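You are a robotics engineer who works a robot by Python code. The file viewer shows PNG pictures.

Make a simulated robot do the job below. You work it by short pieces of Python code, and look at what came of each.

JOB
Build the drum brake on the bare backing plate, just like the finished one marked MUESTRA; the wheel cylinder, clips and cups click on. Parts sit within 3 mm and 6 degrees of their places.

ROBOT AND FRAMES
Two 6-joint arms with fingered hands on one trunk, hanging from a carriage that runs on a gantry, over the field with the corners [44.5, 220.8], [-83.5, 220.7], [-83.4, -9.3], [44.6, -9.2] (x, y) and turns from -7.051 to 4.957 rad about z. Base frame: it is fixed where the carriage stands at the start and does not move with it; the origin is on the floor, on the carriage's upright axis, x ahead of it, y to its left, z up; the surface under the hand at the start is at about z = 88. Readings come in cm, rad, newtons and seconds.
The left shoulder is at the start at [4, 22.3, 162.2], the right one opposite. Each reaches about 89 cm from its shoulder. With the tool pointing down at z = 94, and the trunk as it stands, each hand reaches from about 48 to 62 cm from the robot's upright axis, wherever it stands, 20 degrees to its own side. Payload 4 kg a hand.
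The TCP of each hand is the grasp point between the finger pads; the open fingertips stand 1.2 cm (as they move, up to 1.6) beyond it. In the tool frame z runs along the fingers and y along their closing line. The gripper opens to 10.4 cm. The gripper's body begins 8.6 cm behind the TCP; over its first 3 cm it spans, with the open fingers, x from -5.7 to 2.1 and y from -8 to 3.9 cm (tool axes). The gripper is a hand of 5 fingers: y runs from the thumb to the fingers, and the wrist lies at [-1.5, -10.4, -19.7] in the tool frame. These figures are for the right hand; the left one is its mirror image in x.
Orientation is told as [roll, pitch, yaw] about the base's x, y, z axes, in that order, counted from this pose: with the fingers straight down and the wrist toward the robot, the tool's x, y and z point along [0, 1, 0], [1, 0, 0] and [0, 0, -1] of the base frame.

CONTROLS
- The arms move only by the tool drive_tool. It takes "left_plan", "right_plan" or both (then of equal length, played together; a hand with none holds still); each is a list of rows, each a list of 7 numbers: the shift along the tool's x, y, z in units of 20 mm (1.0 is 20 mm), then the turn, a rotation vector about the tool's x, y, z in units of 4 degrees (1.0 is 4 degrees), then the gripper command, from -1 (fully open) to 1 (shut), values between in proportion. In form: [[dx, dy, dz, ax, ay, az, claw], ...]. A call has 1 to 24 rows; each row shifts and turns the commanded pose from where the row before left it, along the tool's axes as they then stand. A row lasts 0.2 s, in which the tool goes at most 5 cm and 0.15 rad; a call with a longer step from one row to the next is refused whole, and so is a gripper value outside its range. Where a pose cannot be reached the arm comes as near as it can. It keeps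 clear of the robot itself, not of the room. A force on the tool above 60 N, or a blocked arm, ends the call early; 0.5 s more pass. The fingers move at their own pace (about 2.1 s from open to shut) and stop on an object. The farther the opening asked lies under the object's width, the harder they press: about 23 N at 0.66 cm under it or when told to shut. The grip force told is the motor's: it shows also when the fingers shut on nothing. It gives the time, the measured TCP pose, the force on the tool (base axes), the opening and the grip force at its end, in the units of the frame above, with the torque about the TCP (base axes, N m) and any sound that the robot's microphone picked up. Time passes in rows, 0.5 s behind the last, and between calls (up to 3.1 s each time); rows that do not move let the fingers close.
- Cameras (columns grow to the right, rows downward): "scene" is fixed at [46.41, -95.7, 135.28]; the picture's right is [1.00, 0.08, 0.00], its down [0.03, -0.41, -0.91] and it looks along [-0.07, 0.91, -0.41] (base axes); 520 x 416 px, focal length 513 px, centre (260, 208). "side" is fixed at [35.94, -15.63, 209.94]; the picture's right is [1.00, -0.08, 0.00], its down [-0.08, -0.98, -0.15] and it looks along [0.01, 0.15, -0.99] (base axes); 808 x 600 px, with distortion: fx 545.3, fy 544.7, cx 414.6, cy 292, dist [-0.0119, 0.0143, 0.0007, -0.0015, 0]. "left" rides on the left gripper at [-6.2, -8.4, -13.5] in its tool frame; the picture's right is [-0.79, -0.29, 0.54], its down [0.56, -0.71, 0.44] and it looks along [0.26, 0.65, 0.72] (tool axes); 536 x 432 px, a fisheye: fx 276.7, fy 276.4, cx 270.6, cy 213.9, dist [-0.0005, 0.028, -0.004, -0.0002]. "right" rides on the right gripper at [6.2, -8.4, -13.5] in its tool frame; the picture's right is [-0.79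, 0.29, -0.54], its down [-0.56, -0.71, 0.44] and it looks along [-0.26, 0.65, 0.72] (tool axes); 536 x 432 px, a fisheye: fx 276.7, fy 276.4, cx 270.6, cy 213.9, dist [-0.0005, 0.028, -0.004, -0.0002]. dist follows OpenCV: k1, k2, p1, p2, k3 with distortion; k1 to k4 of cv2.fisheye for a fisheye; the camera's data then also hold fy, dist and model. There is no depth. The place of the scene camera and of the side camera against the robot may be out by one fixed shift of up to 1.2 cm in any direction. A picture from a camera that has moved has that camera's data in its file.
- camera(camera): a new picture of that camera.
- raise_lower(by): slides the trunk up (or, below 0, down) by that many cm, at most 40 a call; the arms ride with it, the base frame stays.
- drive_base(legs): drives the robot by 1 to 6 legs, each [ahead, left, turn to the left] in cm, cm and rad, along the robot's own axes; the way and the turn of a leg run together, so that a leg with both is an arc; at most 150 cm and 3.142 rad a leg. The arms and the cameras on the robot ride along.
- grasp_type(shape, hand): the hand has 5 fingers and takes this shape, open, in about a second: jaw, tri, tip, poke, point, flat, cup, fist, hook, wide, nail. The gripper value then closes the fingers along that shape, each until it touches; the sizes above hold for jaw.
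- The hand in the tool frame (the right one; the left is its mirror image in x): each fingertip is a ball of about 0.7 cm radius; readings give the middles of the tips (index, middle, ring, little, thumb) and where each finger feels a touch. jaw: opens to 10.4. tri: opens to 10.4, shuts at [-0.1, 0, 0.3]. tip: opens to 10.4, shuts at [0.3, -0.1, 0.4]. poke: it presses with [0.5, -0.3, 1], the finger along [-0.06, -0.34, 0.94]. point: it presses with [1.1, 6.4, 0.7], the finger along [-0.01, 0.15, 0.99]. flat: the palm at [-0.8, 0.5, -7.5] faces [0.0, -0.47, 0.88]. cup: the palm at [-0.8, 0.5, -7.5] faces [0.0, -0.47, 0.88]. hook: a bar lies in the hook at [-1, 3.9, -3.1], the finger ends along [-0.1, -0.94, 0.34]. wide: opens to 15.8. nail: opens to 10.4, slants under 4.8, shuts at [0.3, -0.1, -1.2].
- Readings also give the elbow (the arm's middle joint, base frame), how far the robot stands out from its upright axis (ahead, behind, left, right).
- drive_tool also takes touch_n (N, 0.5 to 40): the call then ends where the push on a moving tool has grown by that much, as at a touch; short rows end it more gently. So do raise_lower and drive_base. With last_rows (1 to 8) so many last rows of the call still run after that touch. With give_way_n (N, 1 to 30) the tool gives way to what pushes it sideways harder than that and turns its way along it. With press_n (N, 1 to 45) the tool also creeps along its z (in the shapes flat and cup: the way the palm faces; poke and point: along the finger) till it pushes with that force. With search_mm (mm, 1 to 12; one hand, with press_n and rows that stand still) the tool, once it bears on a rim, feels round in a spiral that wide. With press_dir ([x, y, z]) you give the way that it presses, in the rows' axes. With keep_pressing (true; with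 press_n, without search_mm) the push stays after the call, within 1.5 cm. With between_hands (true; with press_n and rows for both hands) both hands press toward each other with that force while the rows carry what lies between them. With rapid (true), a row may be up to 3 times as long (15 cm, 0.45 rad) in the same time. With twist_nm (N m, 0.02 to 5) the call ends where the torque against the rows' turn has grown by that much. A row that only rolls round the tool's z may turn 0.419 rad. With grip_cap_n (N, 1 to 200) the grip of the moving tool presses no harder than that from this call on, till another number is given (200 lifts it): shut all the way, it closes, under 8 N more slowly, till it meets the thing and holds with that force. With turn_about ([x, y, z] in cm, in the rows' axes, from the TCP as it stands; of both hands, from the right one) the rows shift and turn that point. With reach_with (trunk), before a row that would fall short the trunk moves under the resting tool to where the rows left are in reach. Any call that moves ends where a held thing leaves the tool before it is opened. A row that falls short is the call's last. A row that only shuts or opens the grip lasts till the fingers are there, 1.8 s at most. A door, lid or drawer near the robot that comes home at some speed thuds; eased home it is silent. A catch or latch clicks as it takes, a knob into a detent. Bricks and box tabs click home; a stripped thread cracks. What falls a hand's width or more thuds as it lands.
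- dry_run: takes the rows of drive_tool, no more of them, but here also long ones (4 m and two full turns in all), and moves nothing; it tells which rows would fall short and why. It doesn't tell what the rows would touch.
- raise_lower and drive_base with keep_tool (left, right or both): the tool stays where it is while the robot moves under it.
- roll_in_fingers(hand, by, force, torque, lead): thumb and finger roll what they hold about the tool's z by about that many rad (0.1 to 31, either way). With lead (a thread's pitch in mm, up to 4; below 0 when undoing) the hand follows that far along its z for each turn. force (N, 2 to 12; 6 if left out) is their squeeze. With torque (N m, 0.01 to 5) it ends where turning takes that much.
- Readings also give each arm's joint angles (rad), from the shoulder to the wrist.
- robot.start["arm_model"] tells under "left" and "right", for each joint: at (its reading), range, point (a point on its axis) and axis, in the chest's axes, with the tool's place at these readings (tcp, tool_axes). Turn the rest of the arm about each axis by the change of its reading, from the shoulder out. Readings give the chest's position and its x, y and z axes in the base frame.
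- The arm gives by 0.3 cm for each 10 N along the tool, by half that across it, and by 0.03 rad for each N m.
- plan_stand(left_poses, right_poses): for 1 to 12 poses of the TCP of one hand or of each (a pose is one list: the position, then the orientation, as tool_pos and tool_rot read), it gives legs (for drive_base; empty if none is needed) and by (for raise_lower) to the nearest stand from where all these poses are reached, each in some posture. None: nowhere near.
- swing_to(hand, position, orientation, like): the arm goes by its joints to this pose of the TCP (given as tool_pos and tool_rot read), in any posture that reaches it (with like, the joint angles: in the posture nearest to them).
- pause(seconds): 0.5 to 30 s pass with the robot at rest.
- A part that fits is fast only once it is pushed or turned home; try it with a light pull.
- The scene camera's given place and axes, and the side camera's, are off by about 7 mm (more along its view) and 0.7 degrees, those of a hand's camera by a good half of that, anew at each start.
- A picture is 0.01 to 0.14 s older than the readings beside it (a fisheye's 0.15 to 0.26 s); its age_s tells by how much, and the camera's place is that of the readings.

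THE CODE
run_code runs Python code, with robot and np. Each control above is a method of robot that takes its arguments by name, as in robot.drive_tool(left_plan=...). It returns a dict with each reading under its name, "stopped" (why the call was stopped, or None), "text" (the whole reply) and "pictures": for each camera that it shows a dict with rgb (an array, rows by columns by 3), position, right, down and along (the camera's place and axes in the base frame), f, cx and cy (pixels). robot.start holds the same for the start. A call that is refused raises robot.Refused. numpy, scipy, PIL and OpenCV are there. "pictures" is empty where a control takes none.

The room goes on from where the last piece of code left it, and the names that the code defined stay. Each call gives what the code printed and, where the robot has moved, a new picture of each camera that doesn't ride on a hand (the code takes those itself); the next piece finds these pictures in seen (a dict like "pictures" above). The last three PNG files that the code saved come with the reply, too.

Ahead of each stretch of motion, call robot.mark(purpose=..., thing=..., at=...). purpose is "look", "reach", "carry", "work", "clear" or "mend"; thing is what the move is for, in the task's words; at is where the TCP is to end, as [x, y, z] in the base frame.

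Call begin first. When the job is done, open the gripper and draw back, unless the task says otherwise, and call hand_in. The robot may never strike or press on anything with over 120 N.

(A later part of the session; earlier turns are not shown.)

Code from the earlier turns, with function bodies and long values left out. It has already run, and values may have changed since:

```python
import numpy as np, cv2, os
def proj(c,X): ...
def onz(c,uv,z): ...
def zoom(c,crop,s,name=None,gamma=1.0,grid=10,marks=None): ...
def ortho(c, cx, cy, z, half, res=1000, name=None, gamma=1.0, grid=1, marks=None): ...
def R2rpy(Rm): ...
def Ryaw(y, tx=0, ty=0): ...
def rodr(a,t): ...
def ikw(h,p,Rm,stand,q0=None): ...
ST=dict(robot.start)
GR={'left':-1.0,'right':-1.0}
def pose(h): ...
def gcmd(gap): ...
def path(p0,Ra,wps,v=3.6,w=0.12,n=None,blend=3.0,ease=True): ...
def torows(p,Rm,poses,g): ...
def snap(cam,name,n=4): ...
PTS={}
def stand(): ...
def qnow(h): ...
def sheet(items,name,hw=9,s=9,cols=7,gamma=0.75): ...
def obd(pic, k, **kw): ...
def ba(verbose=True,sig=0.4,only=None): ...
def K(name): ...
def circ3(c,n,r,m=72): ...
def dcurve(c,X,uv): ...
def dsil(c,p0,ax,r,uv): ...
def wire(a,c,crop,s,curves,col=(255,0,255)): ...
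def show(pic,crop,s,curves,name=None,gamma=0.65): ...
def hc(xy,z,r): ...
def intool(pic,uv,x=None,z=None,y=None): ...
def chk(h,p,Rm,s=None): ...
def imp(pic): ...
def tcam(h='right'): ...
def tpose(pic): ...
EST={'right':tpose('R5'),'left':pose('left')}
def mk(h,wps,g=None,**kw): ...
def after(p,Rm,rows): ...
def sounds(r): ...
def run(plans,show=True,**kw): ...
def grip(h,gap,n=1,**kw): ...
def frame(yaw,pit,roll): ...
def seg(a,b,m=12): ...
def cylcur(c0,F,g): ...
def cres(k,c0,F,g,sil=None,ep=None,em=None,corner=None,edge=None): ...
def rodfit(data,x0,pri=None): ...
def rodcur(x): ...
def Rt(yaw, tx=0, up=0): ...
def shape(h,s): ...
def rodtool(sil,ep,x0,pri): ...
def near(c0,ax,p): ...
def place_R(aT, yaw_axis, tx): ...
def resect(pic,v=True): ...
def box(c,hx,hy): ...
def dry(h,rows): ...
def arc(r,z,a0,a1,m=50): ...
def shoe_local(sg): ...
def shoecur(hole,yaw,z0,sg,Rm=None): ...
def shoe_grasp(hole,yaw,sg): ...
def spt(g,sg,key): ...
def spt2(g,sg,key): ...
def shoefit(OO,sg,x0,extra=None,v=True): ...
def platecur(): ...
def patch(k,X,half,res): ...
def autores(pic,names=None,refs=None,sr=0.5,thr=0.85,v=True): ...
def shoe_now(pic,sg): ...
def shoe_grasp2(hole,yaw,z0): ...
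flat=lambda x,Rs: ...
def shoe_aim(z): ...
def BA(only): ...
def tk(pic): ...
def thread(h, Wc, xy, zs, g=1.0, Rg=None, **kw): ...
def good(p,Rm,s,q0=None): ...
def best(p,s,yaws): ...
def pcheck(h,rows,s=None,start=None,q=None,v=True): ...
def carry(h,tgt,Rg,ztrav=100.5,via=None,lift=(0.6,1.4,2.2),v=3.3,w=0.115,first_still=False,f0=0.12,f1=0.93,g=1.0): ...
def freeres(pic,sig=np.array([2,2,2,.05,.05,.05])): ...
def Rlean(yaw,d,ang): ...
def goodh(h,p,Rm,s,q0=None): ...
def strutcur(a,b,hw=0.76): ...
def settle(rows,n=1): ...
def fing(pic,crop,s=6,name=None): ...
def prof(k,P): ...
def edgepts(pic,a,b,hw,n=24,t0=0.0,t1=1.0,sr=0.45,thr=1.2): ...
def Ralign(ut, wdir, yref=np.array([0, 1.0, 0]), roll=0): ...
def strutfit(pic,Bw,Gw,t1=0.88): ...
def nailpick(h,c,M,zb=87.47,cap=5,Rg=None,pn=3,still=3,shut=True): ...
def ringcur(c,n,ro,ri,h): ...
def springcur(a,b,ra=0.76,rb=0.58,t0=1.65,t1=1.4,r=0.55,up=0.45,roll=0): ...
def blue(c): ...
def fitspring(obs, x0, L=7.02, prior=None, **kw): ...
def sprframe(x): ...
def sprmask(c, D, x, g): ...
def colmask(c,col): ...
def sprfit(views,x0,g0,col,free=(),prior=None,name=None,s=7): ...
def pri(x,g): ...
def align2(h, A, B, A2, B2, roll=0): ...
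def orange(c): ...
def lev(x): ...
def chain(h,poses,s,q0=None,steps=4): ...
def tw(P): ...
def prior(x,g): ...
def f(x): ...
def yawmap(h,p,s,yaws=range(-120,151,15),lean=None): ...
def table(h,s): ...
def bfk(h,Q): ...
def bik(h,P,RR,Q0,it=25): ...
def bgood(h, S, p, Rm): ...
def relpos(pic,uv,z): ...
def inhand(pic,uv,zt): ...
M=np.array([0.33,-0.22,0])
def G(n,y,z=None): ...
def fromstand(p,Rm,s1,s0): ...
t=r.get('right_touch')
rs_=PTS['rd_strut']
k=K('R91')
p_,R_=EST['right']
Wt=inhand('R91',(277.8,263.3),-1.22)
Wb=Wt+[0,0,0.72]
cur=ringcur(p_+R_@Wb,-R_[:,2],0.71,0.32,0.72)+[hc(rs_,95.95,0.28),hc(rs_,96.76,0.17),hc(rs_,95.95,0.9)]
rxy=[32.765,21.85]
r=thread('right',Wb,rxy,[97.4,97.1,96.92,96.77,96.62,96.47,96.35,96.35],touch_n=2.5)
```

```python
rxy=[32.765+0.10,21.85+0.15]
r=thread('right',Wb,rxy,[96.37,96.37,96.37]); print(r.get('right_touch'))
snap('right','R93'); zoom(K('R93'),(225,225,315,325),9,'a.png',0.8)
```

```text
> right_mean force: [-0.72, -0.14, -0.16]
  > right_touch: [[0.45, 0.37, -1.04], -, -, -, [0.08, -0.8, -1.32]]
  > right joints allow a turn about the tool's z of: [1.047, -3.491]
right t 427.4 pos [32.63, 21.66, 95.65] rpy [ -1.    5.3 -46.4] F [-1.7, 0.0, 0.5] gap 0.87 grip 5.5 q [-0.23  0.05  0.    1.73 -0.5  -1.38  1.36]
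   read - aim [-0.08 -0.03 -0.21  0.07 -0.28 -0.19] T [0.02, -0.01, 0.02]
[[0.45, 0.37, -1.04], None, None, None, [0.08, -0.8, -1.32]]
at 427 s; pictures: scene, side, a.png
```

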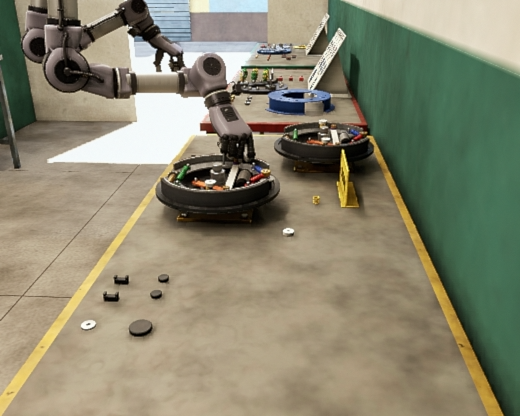

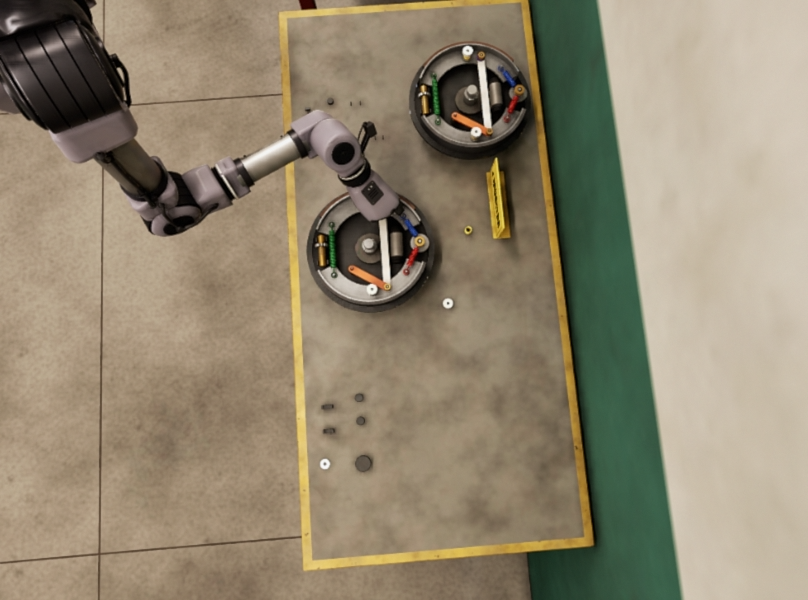

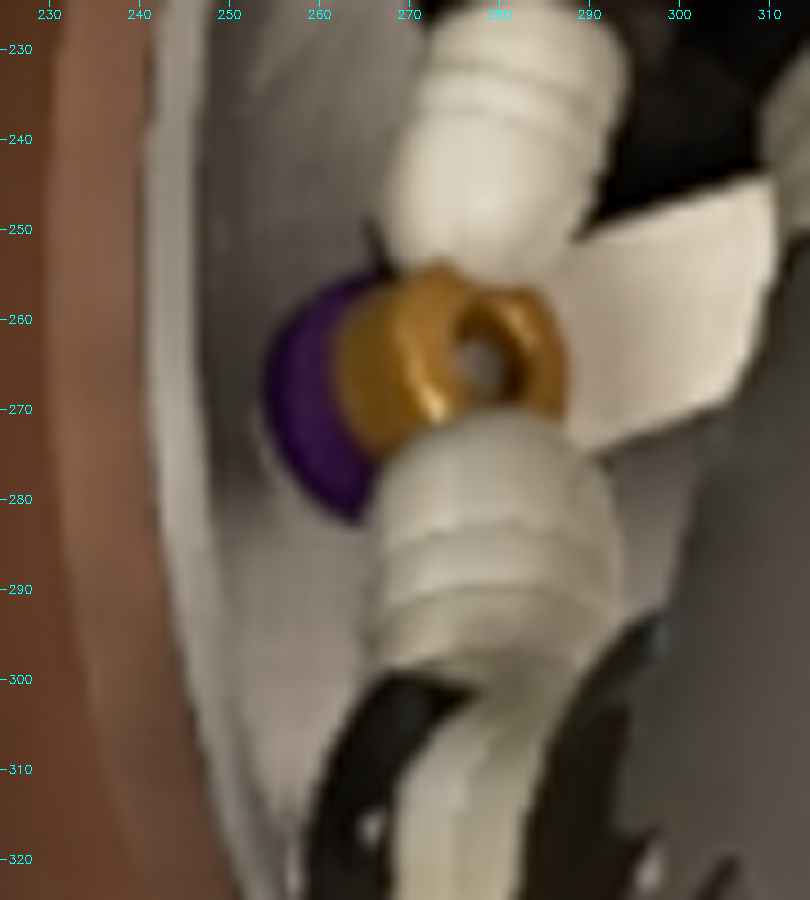

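```python
robot.mark(purpose='work',thing='second small clip',at=[32.65,21.65,95.4])
r=thread('right',Wb,[rxy[0]-0.02,rxy[1]],[96.28,96.18,96.08,95.98,95.88,95.8,95.8],touch_n=6,grip_cap_n=10); print(r.get('right_touch'))
snap('right','R94'); zoom(K('R94'),(225,225,315,325),9,'a.png',0.8)
```

```text
> right_touch: [[0.45, 0.41, -1.02], -, -, -, [0.17, -0.81, -1.29]]
  > right joints allow a turn about the tool's z of: [1.047, -3.491]
right t 429.0 pos [32.7, 21.6, 95.31] rpy [ -0.8   5.3 -46.4] F [-2.4, 0.3, 4.9] gap 0.79 grip 10.4 q [-0.23  0.04  0.    1.72 -0.5  -1.37  1.36]
   read - aim [ 0.01 -0.09  0.02  0.18 -0.4  -0.26] T [0.0, -0.05, 0.0]
[[0.45, 0.41, -1.02], None, None, None, [0.17, -0.81, -1.29]]
at 429 s; pictures: scene, side, a.png
```

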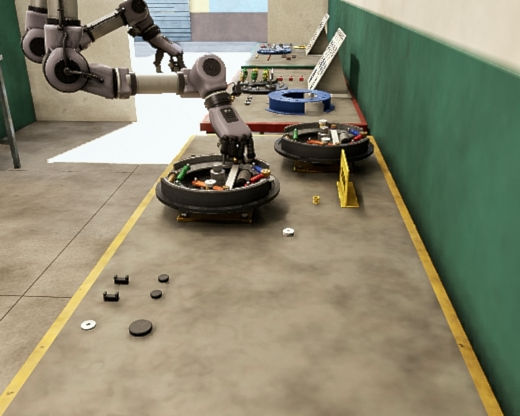

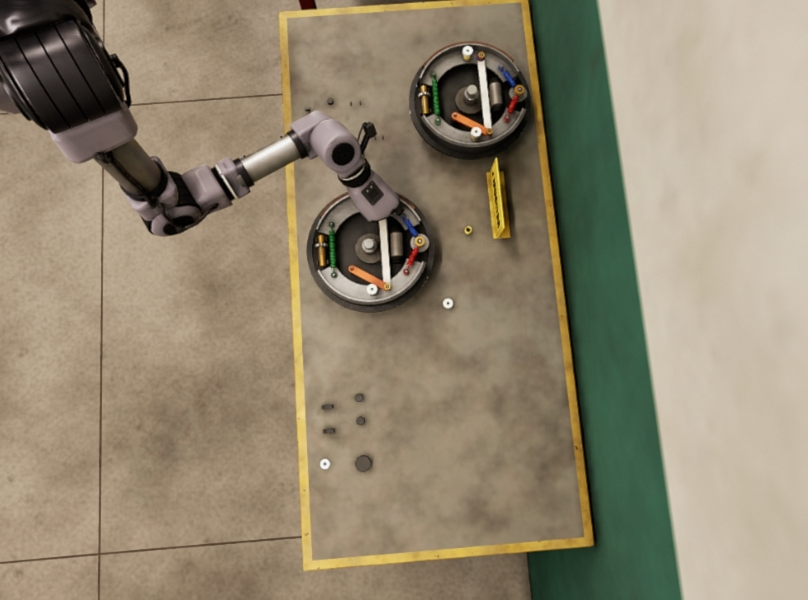

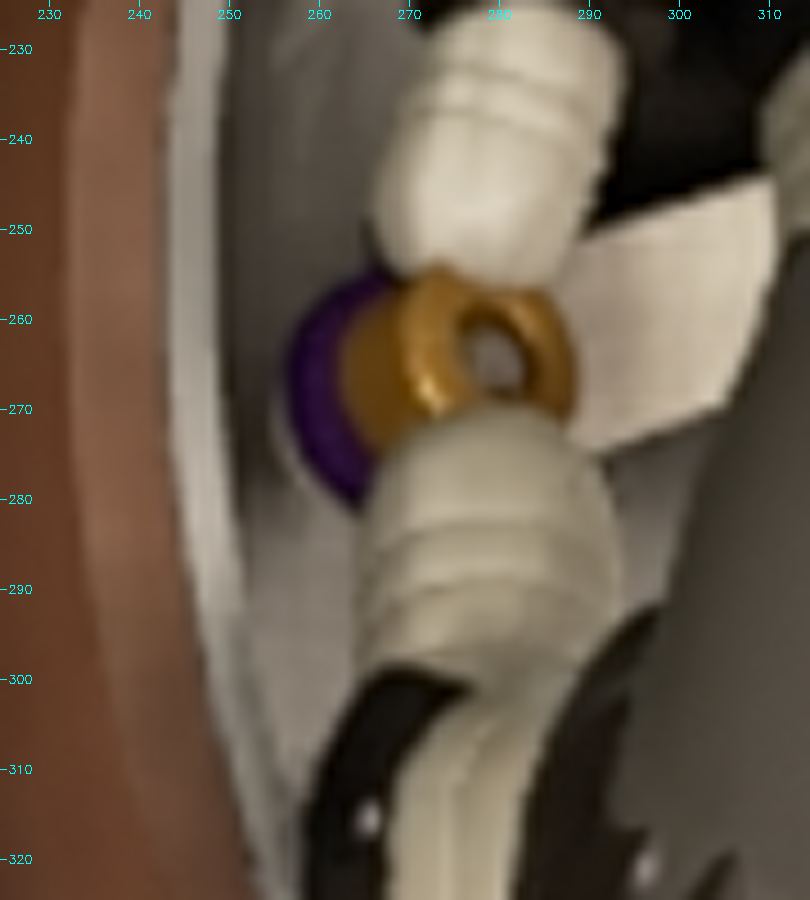

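```python
r=thread('right',Wb,[rxy[0]-0.07,rxy[1]],[95.74,95.68,95.62,95.56,95.56],touch_n=6); print(r.get('right_touch'))
snap('right','R95'); zoom(K('R95'),(225,225,315,325),9,'a.png',0.8)
```

```text
> right_touch: [[0.39, 0.37, -0.92], -, -, -, [0.06, -0.88, -1.3]]
  > right joints allow a turn about the tool's z of: [1.047, -3.491]
right t 430.2 pos [32.77, 21.58, 95.35] rpy [ -0.9   5.  -46.4] F [-3.2, 0.4, 10.3] gap 0.9 grip 10.2 q [-0.23  0.04  0.    1.72 -0.51 -1.36  1.36]
   read - aim [ 0.13 -0.11  0.3  -0.06 -0.56 -0.2 ] T [-0.02, -0.07, 0.0]
[[0.39, 0.37, -0.92], None, None, None, [0.06, -0.88, -1.3]]
at 430 s; pictures: scene, side, a.png
```

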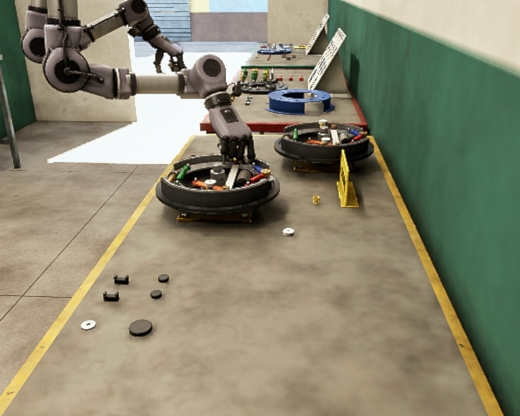

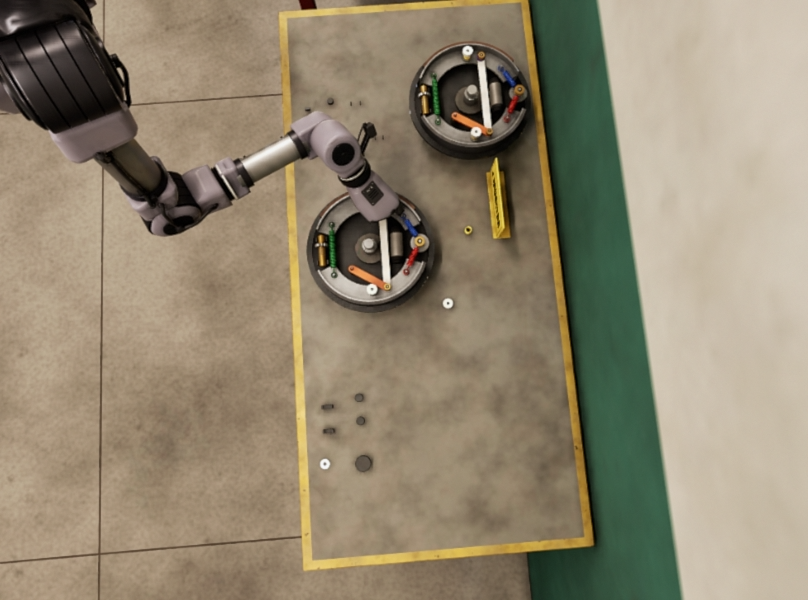

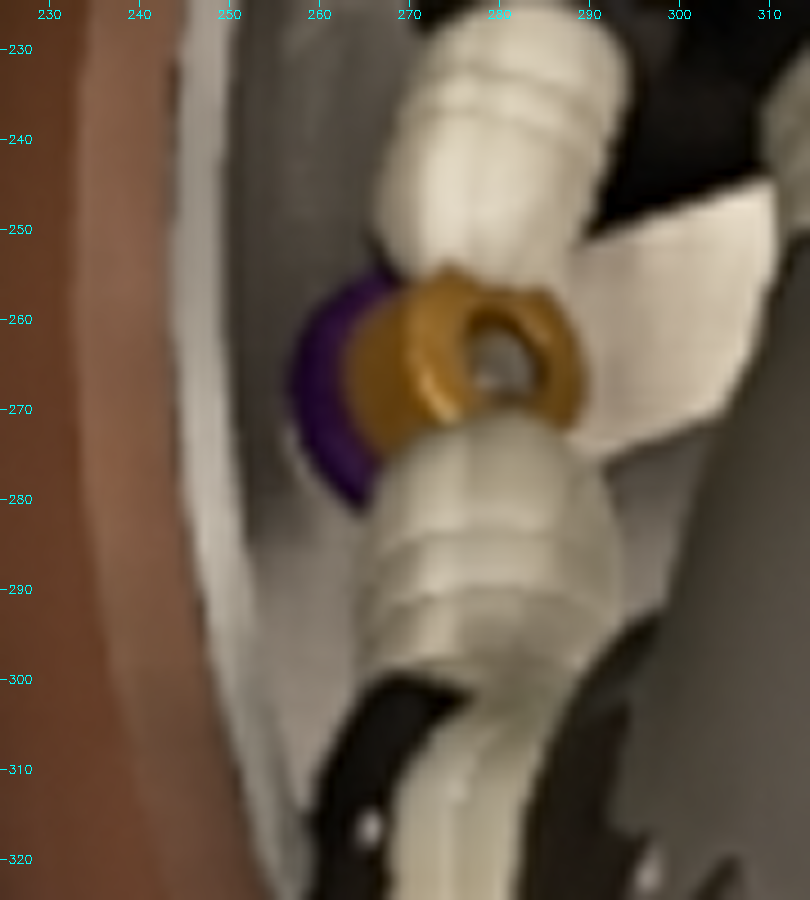

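```python
p_,R_=EST['right']; c0=p_+R_@Wb
ax=np.cross([0,0,1.],[np.cos(np.radians(-33)),np.sin(np.radians(-33)),0])
poses=[]
for a_,dz in [(1.2,0.04),(2.4,0.06),(3.5,0.06),(4.5,0.04),(4.5,0.0),(4.5,0.0)]:
    Q=rodr(ax,np.radians(-a_))@R_; poses.append((c0+[-0.05,0,dz]-Q@Wb,Q))
r=run({'right':torows(p_,R_,poses,1.0)},touch_n=6); print(r.get('right_touch'))
snap('right','R96'); zoom(K('R96'),(225,225,315,325),9,'a.png',0.8)
```

```text
> right_touch: [[0.4, 0.36, -0.97], -, -, -, [-0.03, -0.8, -1.3]]
  > right joints allow a turn about the tool's z of: [1.222, -3.491]
right t 431.6 pos [32.79, 21.54, 95.38] rpy [  0.3   0.6 -46.2] F [-2.0, -2.3, 8.9] gap 0.81 grip 10.7 q [-0.25  0.01  0.    1.7  -0.62 -1.3   1.41]
   read - aim [ 0.17 -0.12  0.32  0.   -0.67 -0.11] T [0.19, 0.06, 0.12]
[[0.4, 0.36, -0.97], None, None, None, [-0.03, -0.8, -1.3]]
at 432 s; pictures: scene, side, a.png
```

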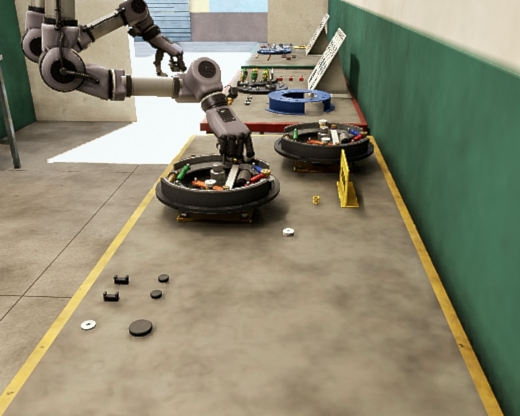

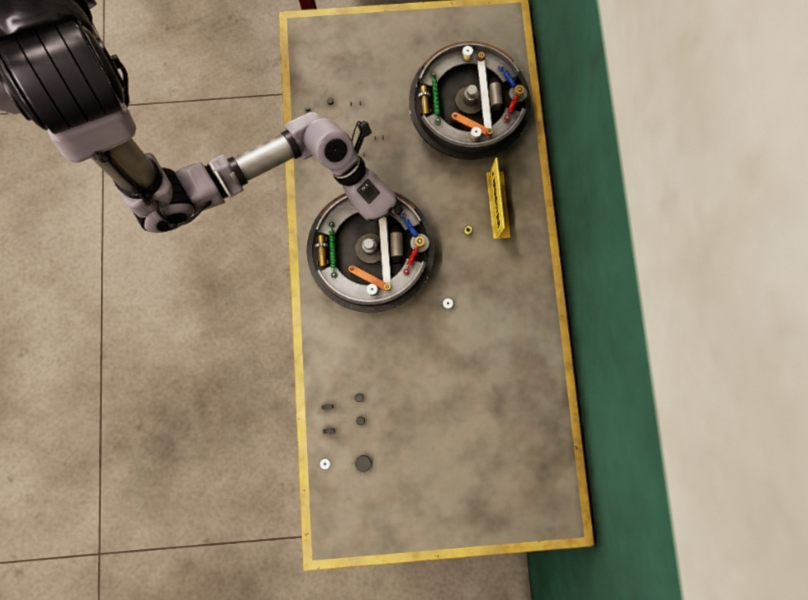

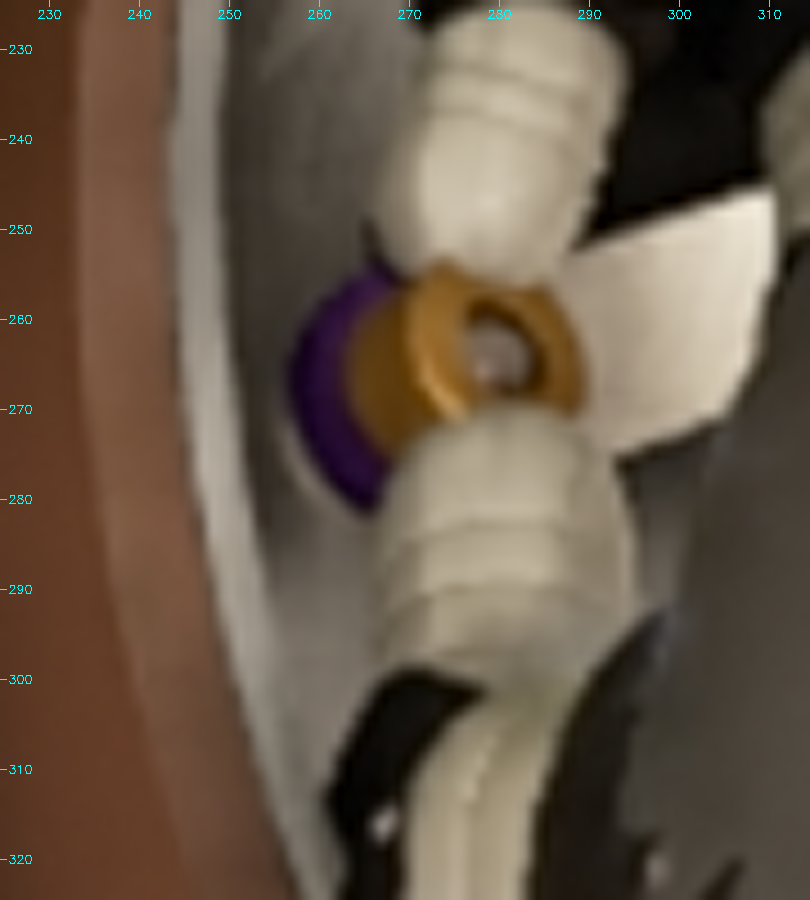

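```python
p_,R_=EST['right']
rows=torows(p_,R_,[(p_+[0,0,0.28],R_)]*1,1.0)
rows+=torows(p_+[0,0,0.28],R_,[(p_+[0,0,0.4],R_)]*3,gcmd(1.8))
rows+=torows(p_+[0,0,0.4],R_,[(p_+[0,0,z],R_) for z in (0.9,1.4,1.6,1.6,1.6)],gcmd(1.8))
r=run({'right':rows}); print(r.get('right_touch'))
snap('right','R97'); snap('scene','C79'); zoom(K('R97'),(225,225,315,325),9,'a.png',0.8)
```

```text
> right_mean force: [0.09, 0.41, 0.0]
  > right joints allow a turn about the tool's z of: [1.047, -3.491]
right t 433.7 pos [32.7, 21.78, 96.49] rpy [  0.    0.6 -46.4] F [-0.8, -0.9, 0.5] gap 1.84 grip 0.1 q [-0.25  0.    0.    1.74 -0.62 -1.33  1.39]
   read - aim [ 0.08  0.12 -0.17 -0.16 -0.42 -0.22] T [-0.01, -0.01, 0.0]
None
at 434 s; pictures: scene, side, a.png
```

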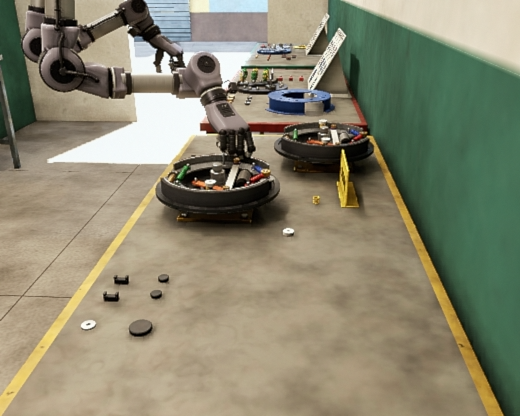

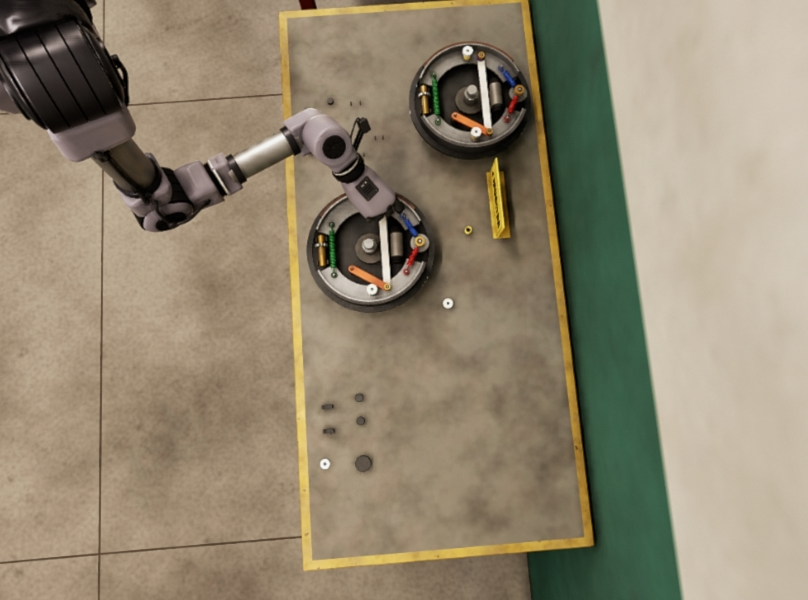

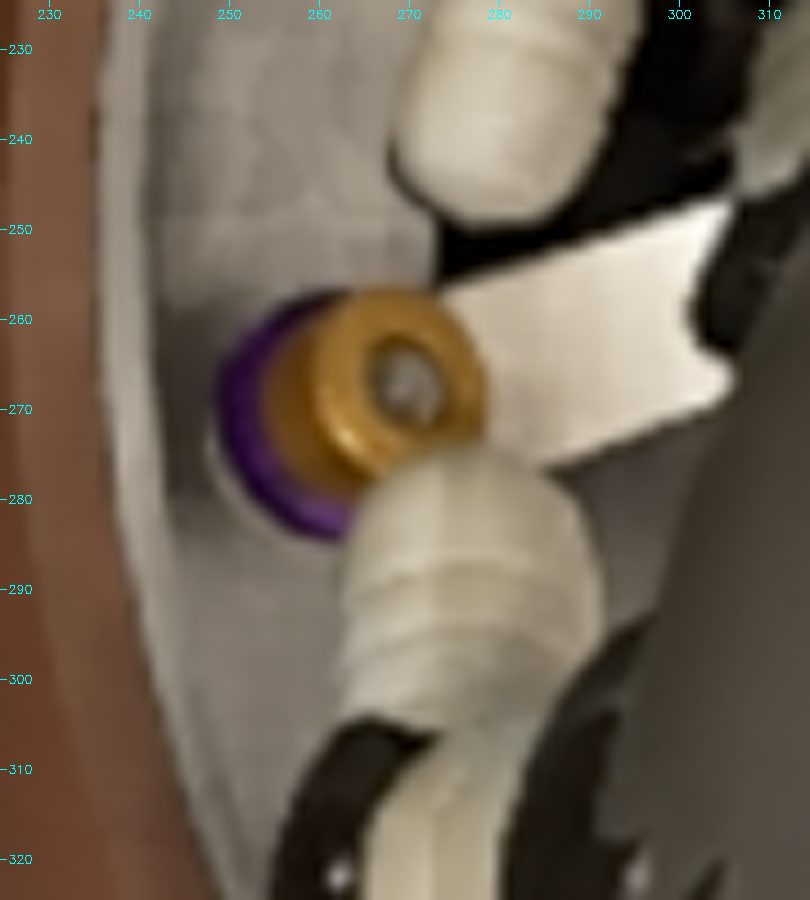

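```python
print(autores('R97',refs=['R91'])[0]); k=K('R97'); print(onz(k,np.array([269.5,267.0]),96.72),pose('right')[0])
EST['right']=(tpose('R97')[0],EST['right'][1]); p_,R_=EST['right']
cl=onz(k,np.array([269.5,267.0]),96.72); Wn=np.array([0.38,-0.2,-0.47])
r=thread('right',Wn,cl,[97.15]*3,g=gcmd(0.25),grip_cap_n=8); print(ST['right_fingertips'])
if ST['right_finger_gap']<0.7:
    r=thread('right',Wn,cl,list(np.arange(97.0,96.15,-0.08))+[96.2],g=gcmd(0.25),touch_n=12); print(r.get('right_touch'))
snap('right','R98'); zoom(K('R98'),(225,225,315,325),9,'a.png',0.8)
```

```text
R97 [0.06 0.01 0.12] [-0.09  0.11  0.06] {'anchor': 0.1, 's_cupR': 0.3}
[32.60215853 21.54730605 96.42628137]
[32.77210644 21.83516601 96.72      ] [32.7  21.78 96.49]
  > right_mean force: [-0.26, 0.02, 0.11]
  > right joints allow a turn about the tool's z of: [1.047, -3.491]
right t 434.8 pos [32.57, 21.53, 96.89] rpy [  0.    0.6 -46.4] F [0.1, -0.1, 0.5] gap 0.49 grip 2.9 q [-0.25  0.01  0.    1.75 -0.62 -1.34  1.38]
   read - aim [-0.06  0.1   0.21 -0.16 -0.42 -0.22] T [-0.01, 0.02, -0.01]
[[0.65, 0.6, -1.35], [-0.95, -0.41, -4.81], [-2.66, -0.64, -5.67], [-4.16, -1.06, -6.17], [0.07, -1.05, -1.38]]
  > right_touch: [[0.72, 0.26, -0.63], -, -, -, [0.46, -0.54, -0.57]]
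  > right joints allow a turn about the tool's z of: [1.222, -3.491]
  > heard: snap
right t 437.3 pos [32.78, 21.56, 96.21] rpy [  0.2   0.5 -46.3] F [-3.1, 1.0, 7.9] gap 0.44 grip 0.0 q [-0.25  0.01  0.    1.73 -0.62 -1.32  1.4 ]
   read - aim [ 0.15  0.13  0.48 -0.16 -0.66 -0.17] T [0.01, -0.02, 0.04]
[[0.72, 0.26, -0.63], None, None, None, [0.46, -0.54, -0.57]]
at 437 s; pictures: scene, side, a.png
```

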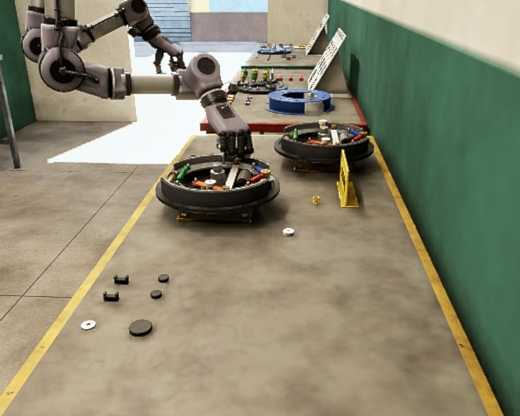

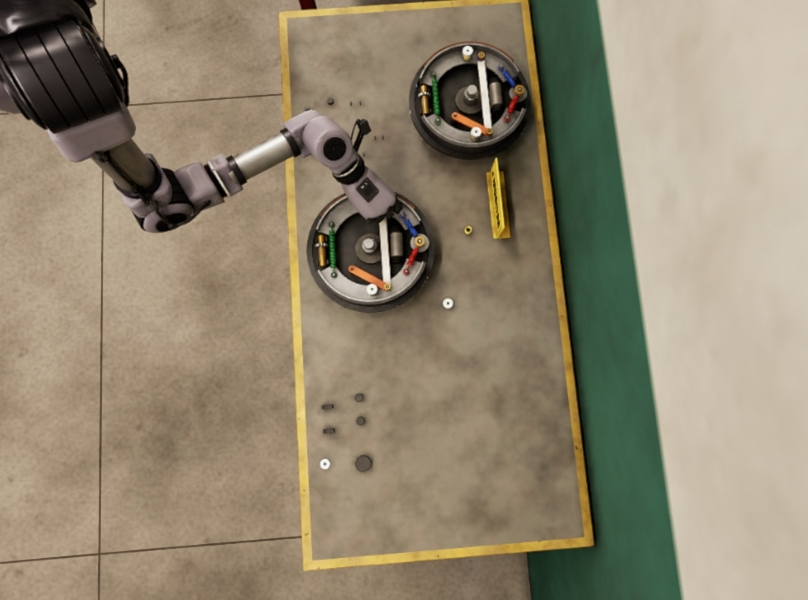

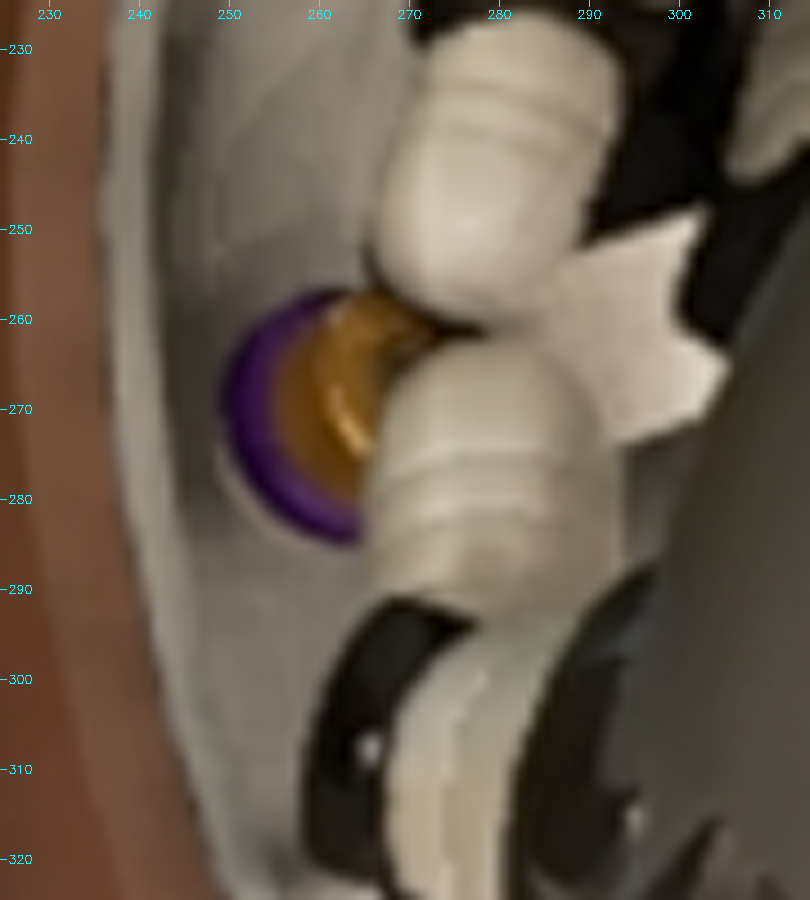

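```python
robot.mark(purpose='clear',thing='second small clip',at=[32.7,21.6,100.5])
EST['right']=(np.r_[pose('right')[0][:2]-[0.1,0.03],EST['right'][0][2]],EST['right'][1]); p_,R_=EST['right']
wb=np.array([16.4,-32.87,88.15]); Rg=Ryaw(-92); tg=np.r_[wb[:2],89.9]-Rg@M
rows1=torows(p_,R_,[(p_+[0,0,z],R_) for z in (0.9,2.2,3.5)],GR['right']); p1=p_+[0,0,3.5]
poses=path(p1,R_,[(np.array([32.3,19.5,101.3]),Ryaw(-47)),(np.array([26,-8,100.5]),Ryaw(-70)),(np.r_[tg[:2]+[1.0,2.5],94],Ryaw(-90)),(tg,Rg)],v=3.9,w=0.125,blend=3)
g=np.interp(np.arange(len(poses)),[1,9],[GR['right'],gcmd(3.2)])
rows=settle(rows1+torows(p1,R_,poses,g),2); print(len(rows))
if pcheck('right',rows) and dry('right',rows):
    robot.mark(purpose='reach',thing='second washer',at=[float(tg[0]),float(tg[1]),87.5])
    r=run({'right':rows}); snap('right','R99'); print(ST['right_fingertips'])
    show('R99',(200,210,330,330),8,ringcur(np.r_[wb[:2],87.95],[0,0,1],1.1,0.3,0.2),'a.png',gamma=0.8)
    snap('side','S75',8); ortho(K('S75'),32,20,96.2,7,700,'b.png',0.7)
```

```text
23
ik ok False n 23 min margin 0.00  min q2 0.02  min|q5| 0.59  min elbow 0.86  max step 0.27
at 437 s; pictures: none, as the robot has not moved
```

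```python
def prow(h,rows):
    p,Rm=EST[h]; s=stand(); q=qnow(h)
    for i,r_ in enumerate(rows):
        p,Rm=after(p,Rm,[r_]); q,o,mg=ikw(h,p,Rm,s,q); print(i,p.round(1),round(np.degrees(R2rpy(Rm))[2]),o,q.round(2),round(mg,2))
prow('right',rows)
for y in (-92,-100,-110,-120): print(y,[round(float(goodh('right',np.r_[wb[:2],z],Ryaw(y),stand(),np.array([-0.7,0.8,1.0,0.3,-1.0,2.3]))),2) for z in (87.5,90,94,100)])
```

```text
0 [32.7 21.5 96.6] -46 True [-0.25  0.02  1.74 -0.6  -1.34  1.38] 0.42
1 [32.7 21.5 97.9] -46 True [-0.25  0.02  1.79 -0.59 -1.38  1.36] 0.42
2 [32.7 21.5 99.2] -46 True [-0.25  0.02  1.83 -0.59 -1.41  1.33] 0.42
3 [ 32.4  20.2 100.5] -47 True [-0.28  0.05  1.88 -0.57 -1.44  1.33] 0.45
4 [ 31.8  17.1 101.2] -49 True [-0.33  0.14  1.94 -0.5  -1.48  1.4 ] 0.53
5 [ 30.9  13.5 101.1] -52 True [-0.41  0.25  1.97 -0.41 -1.5   1.51] 0.51
6 [ 30.1   9.9 101. ] -55 True [-0.49  0.38  1.99 -0.32 -1.5   1.64] 0.5
7 [ 29.3   6.3 100.9] -58 True [-0.58  0.51  2.   -0.21 -1.49  1.79] 0.51
8 [ 28.5   2.7 100.8] -61 True [-0.68  0.65  2.   -0.11 -1.45  1.95] 0.47
9 [ 27.6  -0.9 100.7] -64 True [-0.8   0.81  1.99 -0.01 -1.39  2.14] 0.35
10 [ 26.8  -4.5 100.6] -67 True [-0.94  0.97  1.97  0.08 -1.29  2.34] 0.21
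11 [ 25.9  -8.  100.3] -70 True [-1.11  1.14  1.92  0.15 -1.17  2.56] 0.04
12 [ 24.7 -11.4  99.5] -73 False [-1.15  1.27  1.86  0.18 -1.04  2.76] 0.0
13 [ 23.3 -14.7  98.6] -76 False [-1.    1.07  1.85  0.22 -1.07  2.5 ] 0.15
14 [ 22.  -18.   97.6] -79 False [-1.15  1.2   1.69  0.2  -0.89  2.77] 0.0
15 [ 20.7 -21.4  96.7] -82 False [-1.15  1.1   1.58  0.23 -0.84  2.65] 0.0
16 [ 19.4 -24.7  95.7] -85 True [-1.13  1.04  1.46  0.26 -0.78  2.58] 0.02
17 [ 18.1 -28.   94.7] -88 True [-1.07  0.98  1.32  0.31 -0.72  2.48] 0.09
18 [ 16.9 -31.   93.1] -90 True [-0.94  0.9   1.14  0.36 -0.66  2.33] 0.22
19 [ 16.3 -32.4  91. ] -91 True [-0.79  0.83  0.97  0.37 -0.62  2.19] 0.36
20 [ 16.1 -33.1  89.9] -92 True [-0.71  0.8   0.86  0.38 -0.59  2.12] 0.44
21 [ 16.1 -33.1  89.9] -92 True [-0.71  0.8   0.86  0.38 -0.59  2.12] 0.44
22 [ 16.1 -33.1  89.9] -92 True [-0.71  0.8   0.86  0.38 -0.59  2.12] 0.44
-92 [0.31, 0.44, 0.19, -1.0]
-100 [0.28, 0.49, 0.23, -1.0]
-110 [0.17, 0.46, 0.3, -1.0]
-120 [-1.0, 0.36, 0.38, -1.0]
at 437 s; pictures: none, as the robot has not moved
```

```python
Rg=Ryaw(-95); tg=np.r_[wb[:2],89.9]-Rg@M
poses=path(p1,R_,[(np.array([32.6,19.5,101.0]),Ryaw(-48)),(np.array([31,-4,100.2]),Ryaw(-78)),(np.array([25.5,-18,94.0]),Ryaw(-92)),(np.r_[tg[:2]+[1.3,2.3],92],Ryaw(-95)),(tg,Rg)],v=3.9,w=0.125,blend=3)
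g=np.interp(np.arange(len(poses)),[1,9],[GR['right'],gcmd(3.2)])
rows=settle(rows1+torows(p1,R_,poses,g),2); print(len(rows))
if pcheck('right',rows) and dry('right',rows):
    robot.mark(purpose='reach',thing='second washer',at=[float(tg[0]),float(tg[1]),87.5])
    r=run({'right':rows}); snap('right','R99'); print(ST['right_fingertips'])
    show('R99',(200,210,330,330),8,ringcur(np.r_[wb[:2],87.95],[0,0,1],1.1,0.3,0.2),'a.png',gamma=0.8)
    snap('side','S75',8); ortho(K('S75'),32,20,96.2,7,700,'b.png',0.7)
else: prow('right',rows)
```

```text
23
ik ok True n 23 min margin 0.29  min q2 0.02  min|q5| 0.63  min elbow 0.86  max step 0.15
  > right_mean force: [0.09, -0.41, -0.24]
  > right joints allow a turn about the tool's z of: [0.698, -0.349]
right t 442.0 pos [15.87, -32.89, 89.99] rpy [  0.1   0.1 -95. ] F [0.1, 0.1, -0.4] gap 3.28 grip 0.0 q [-0.72  0.81  0.    0.89  0.41 -0.63  2.15]
   read - aim [-0.18  0.17  0.09  0.1  -0.12  0.  ] T [0.01, -0.02, 0.0]
[[0.78, 2.17, -1.27], [-1.02, -0.37, -4.75], [-2.6, -0.69, -5.54], [-4.16, -1.06, -6.17], [0.08, -2.43, -1.32]]
at 442 s; pictures: scene, side, a.png, b.png
```

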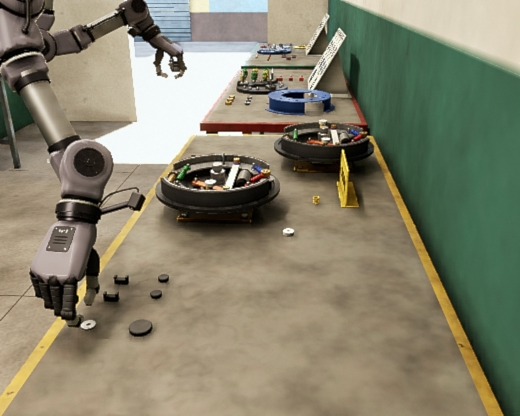

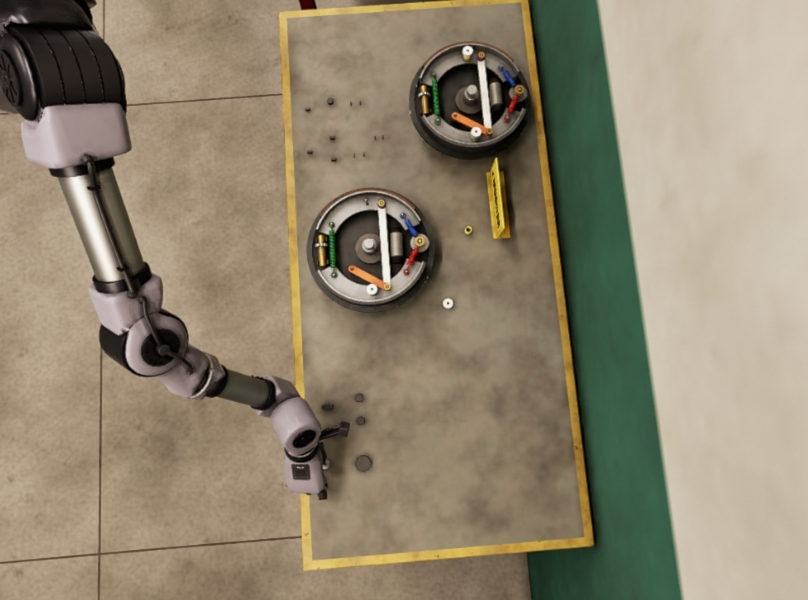

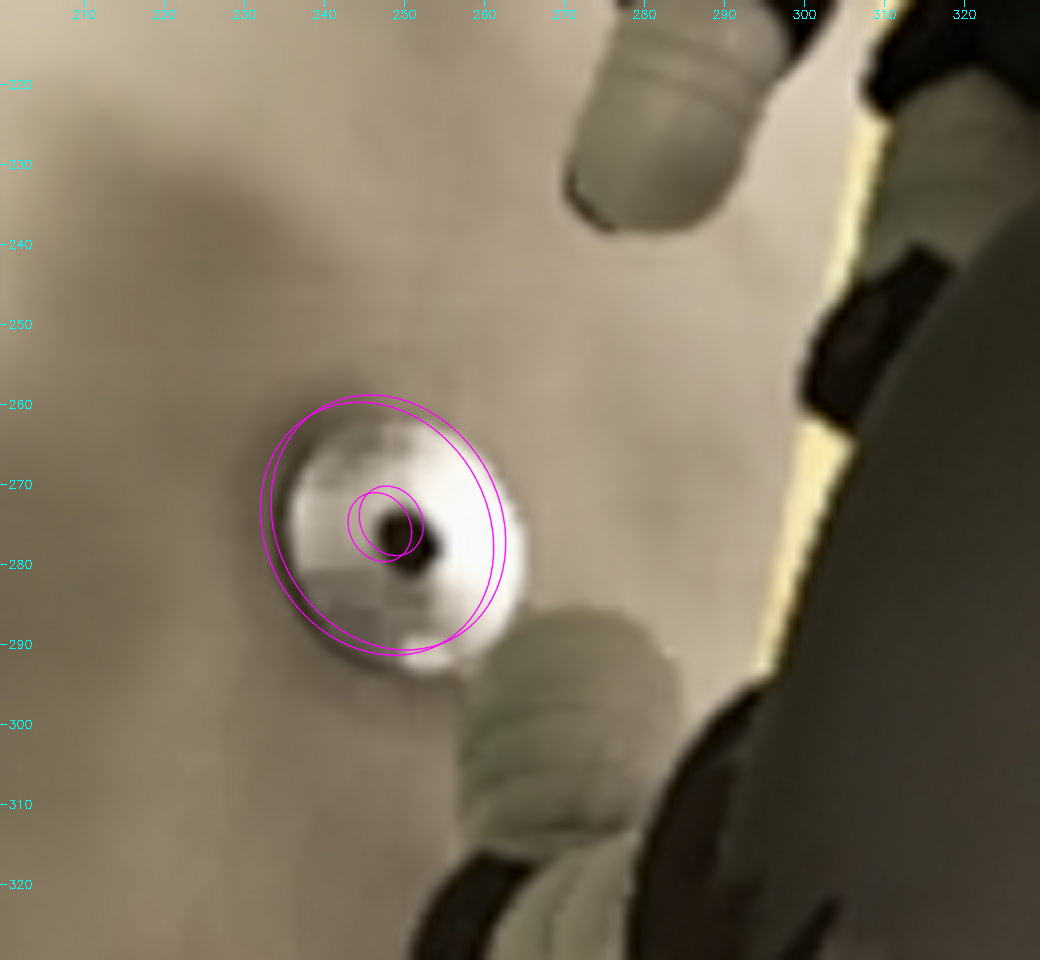

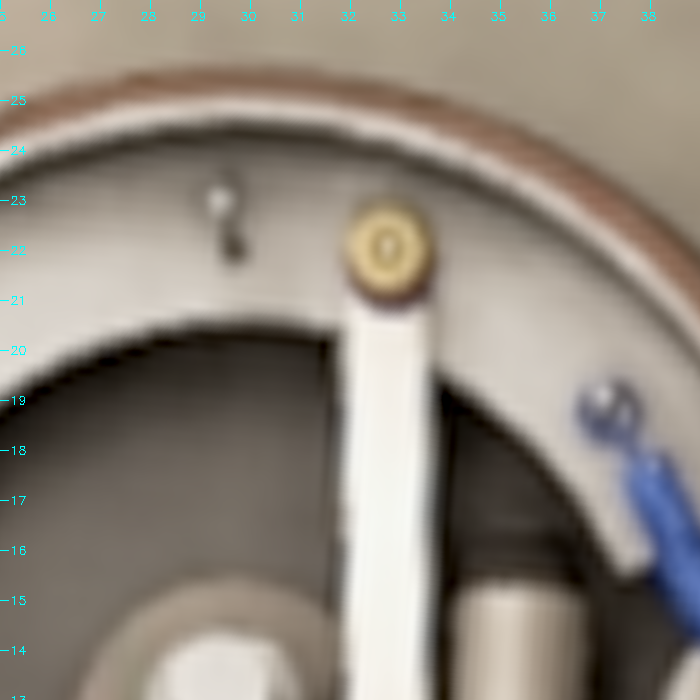

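```python
c=relpos('R99',(250.6,277.2),88.15); print(c,tpose('R99')[0],EST['right'][0])
r=nailpick('right',c,np.array([0.42,-0.2,0]),shut=False,still=4)
snap('right','R100'); zoom(K('R100'),(230,215,320,315),8,'a.png',0.8)
```

```text
[ 16.4763357  -32.87370597  88.05896433] [ 15.76946743 -32.95096518  89.99103567] [ 16.05208149 -33.06040144  89.9       ]
  > right joints allow a turn about the tool's z of: [0.349, -0.349]
  > right_mean force: [-0.26, 0.16, -0.04]
  > right_touch: [[1.21, 1.77, -0.56], -, -, -, -]
  > right joints allow a turn about the tool's z of: [0.349, -0.349]
right t 444.6 pos [15.93, -32.99, 87.59] rpy [  0.1   0.1 -95.1] F [-0.1, 0.0, 0.5] gap 3.29 grip 0.1 q [-0.54  0.74  0.    0.66  0.38 -0.56  2.03]
   read - aim [-0.11  0.05 -0.13  0.05 -0.12 -0.11] T [0.01, -0.03, 0.02]
[[1.21, 1.77, -0.56], None, None, None, None]
at 445 s; pictures: scene, side, a.png
```

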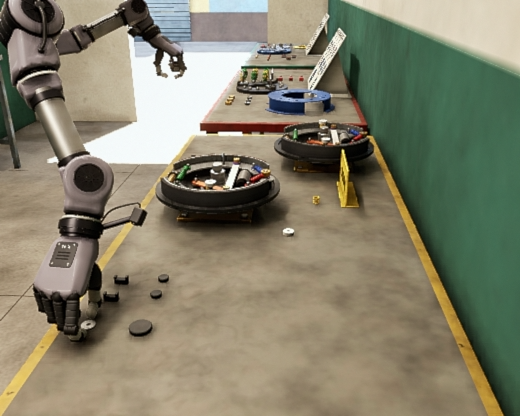

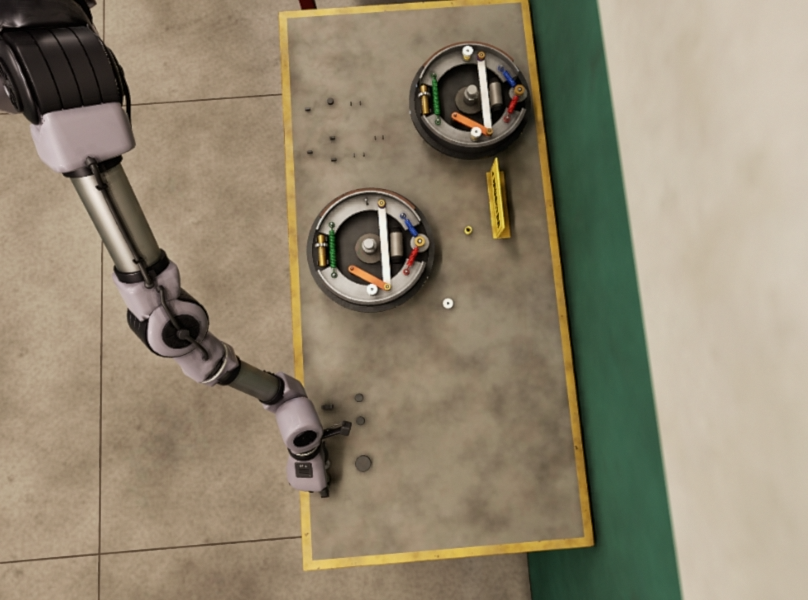

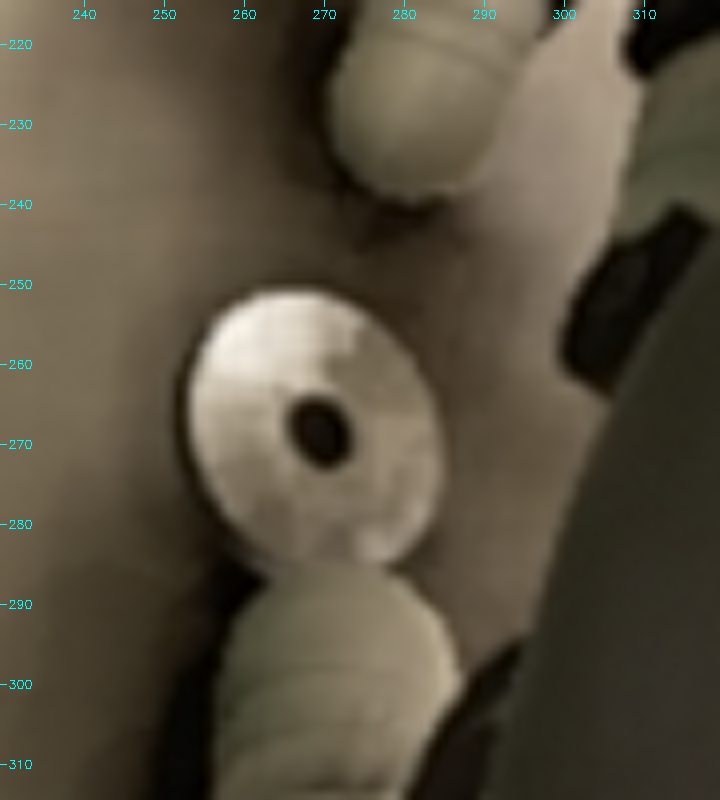

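```python
print(inhand('R100',(269.4,268.5),-0.65))
r=run({'right':[[0,0,0,0,0,0,GR['right']]]*2+[[0,0,0,0,0,0,1.0]]*7},press_n=3,grip_cap_n=5); print(ST['right_fingertips'],r.get('right_touch'))
snap('right','R101'); zoom(K('R101'),(230,215,320,315),8,'a.png',0.8)
```

```text
[ 0.45582568 -0.41130852 -0.65      ]
  > right_mean force: [-0.07, 0.21, 2.76]
  > right_touch: [[0.4, 0.89, -0.76], -, -, -, [0.24, -1.25, -0.71]]
  > right joints allow a turn about the tool's z of: [0.349, -0.349]
right t 446.9 pos [15.94, -33.07, 87.53] rpy [  0.1   0.1 -95.1] F [0.1, 0.4, 1.9] gap 1.58 grip 4.8 q [-0.54  0.74  0.    0.66  0.38 -0.56  2.02]
   read - aim [ 0.01 -0.08 -0.06  0.    0.    0.  ] T [0.05, 0.02, 0.02]
[[0.75, 1.25, -1.23], [-1.03, -0.26, -5.38], [-2.62, -0.69, -6.17], [-4.24, -1.0, -6.67], [0.0, -1.8, -1.31]] [[0.4, 0.89, -0.76], None, None, None, [0.24, -1.25, -0.71]]
at 447 s; pictures: scene, side, a.png
```

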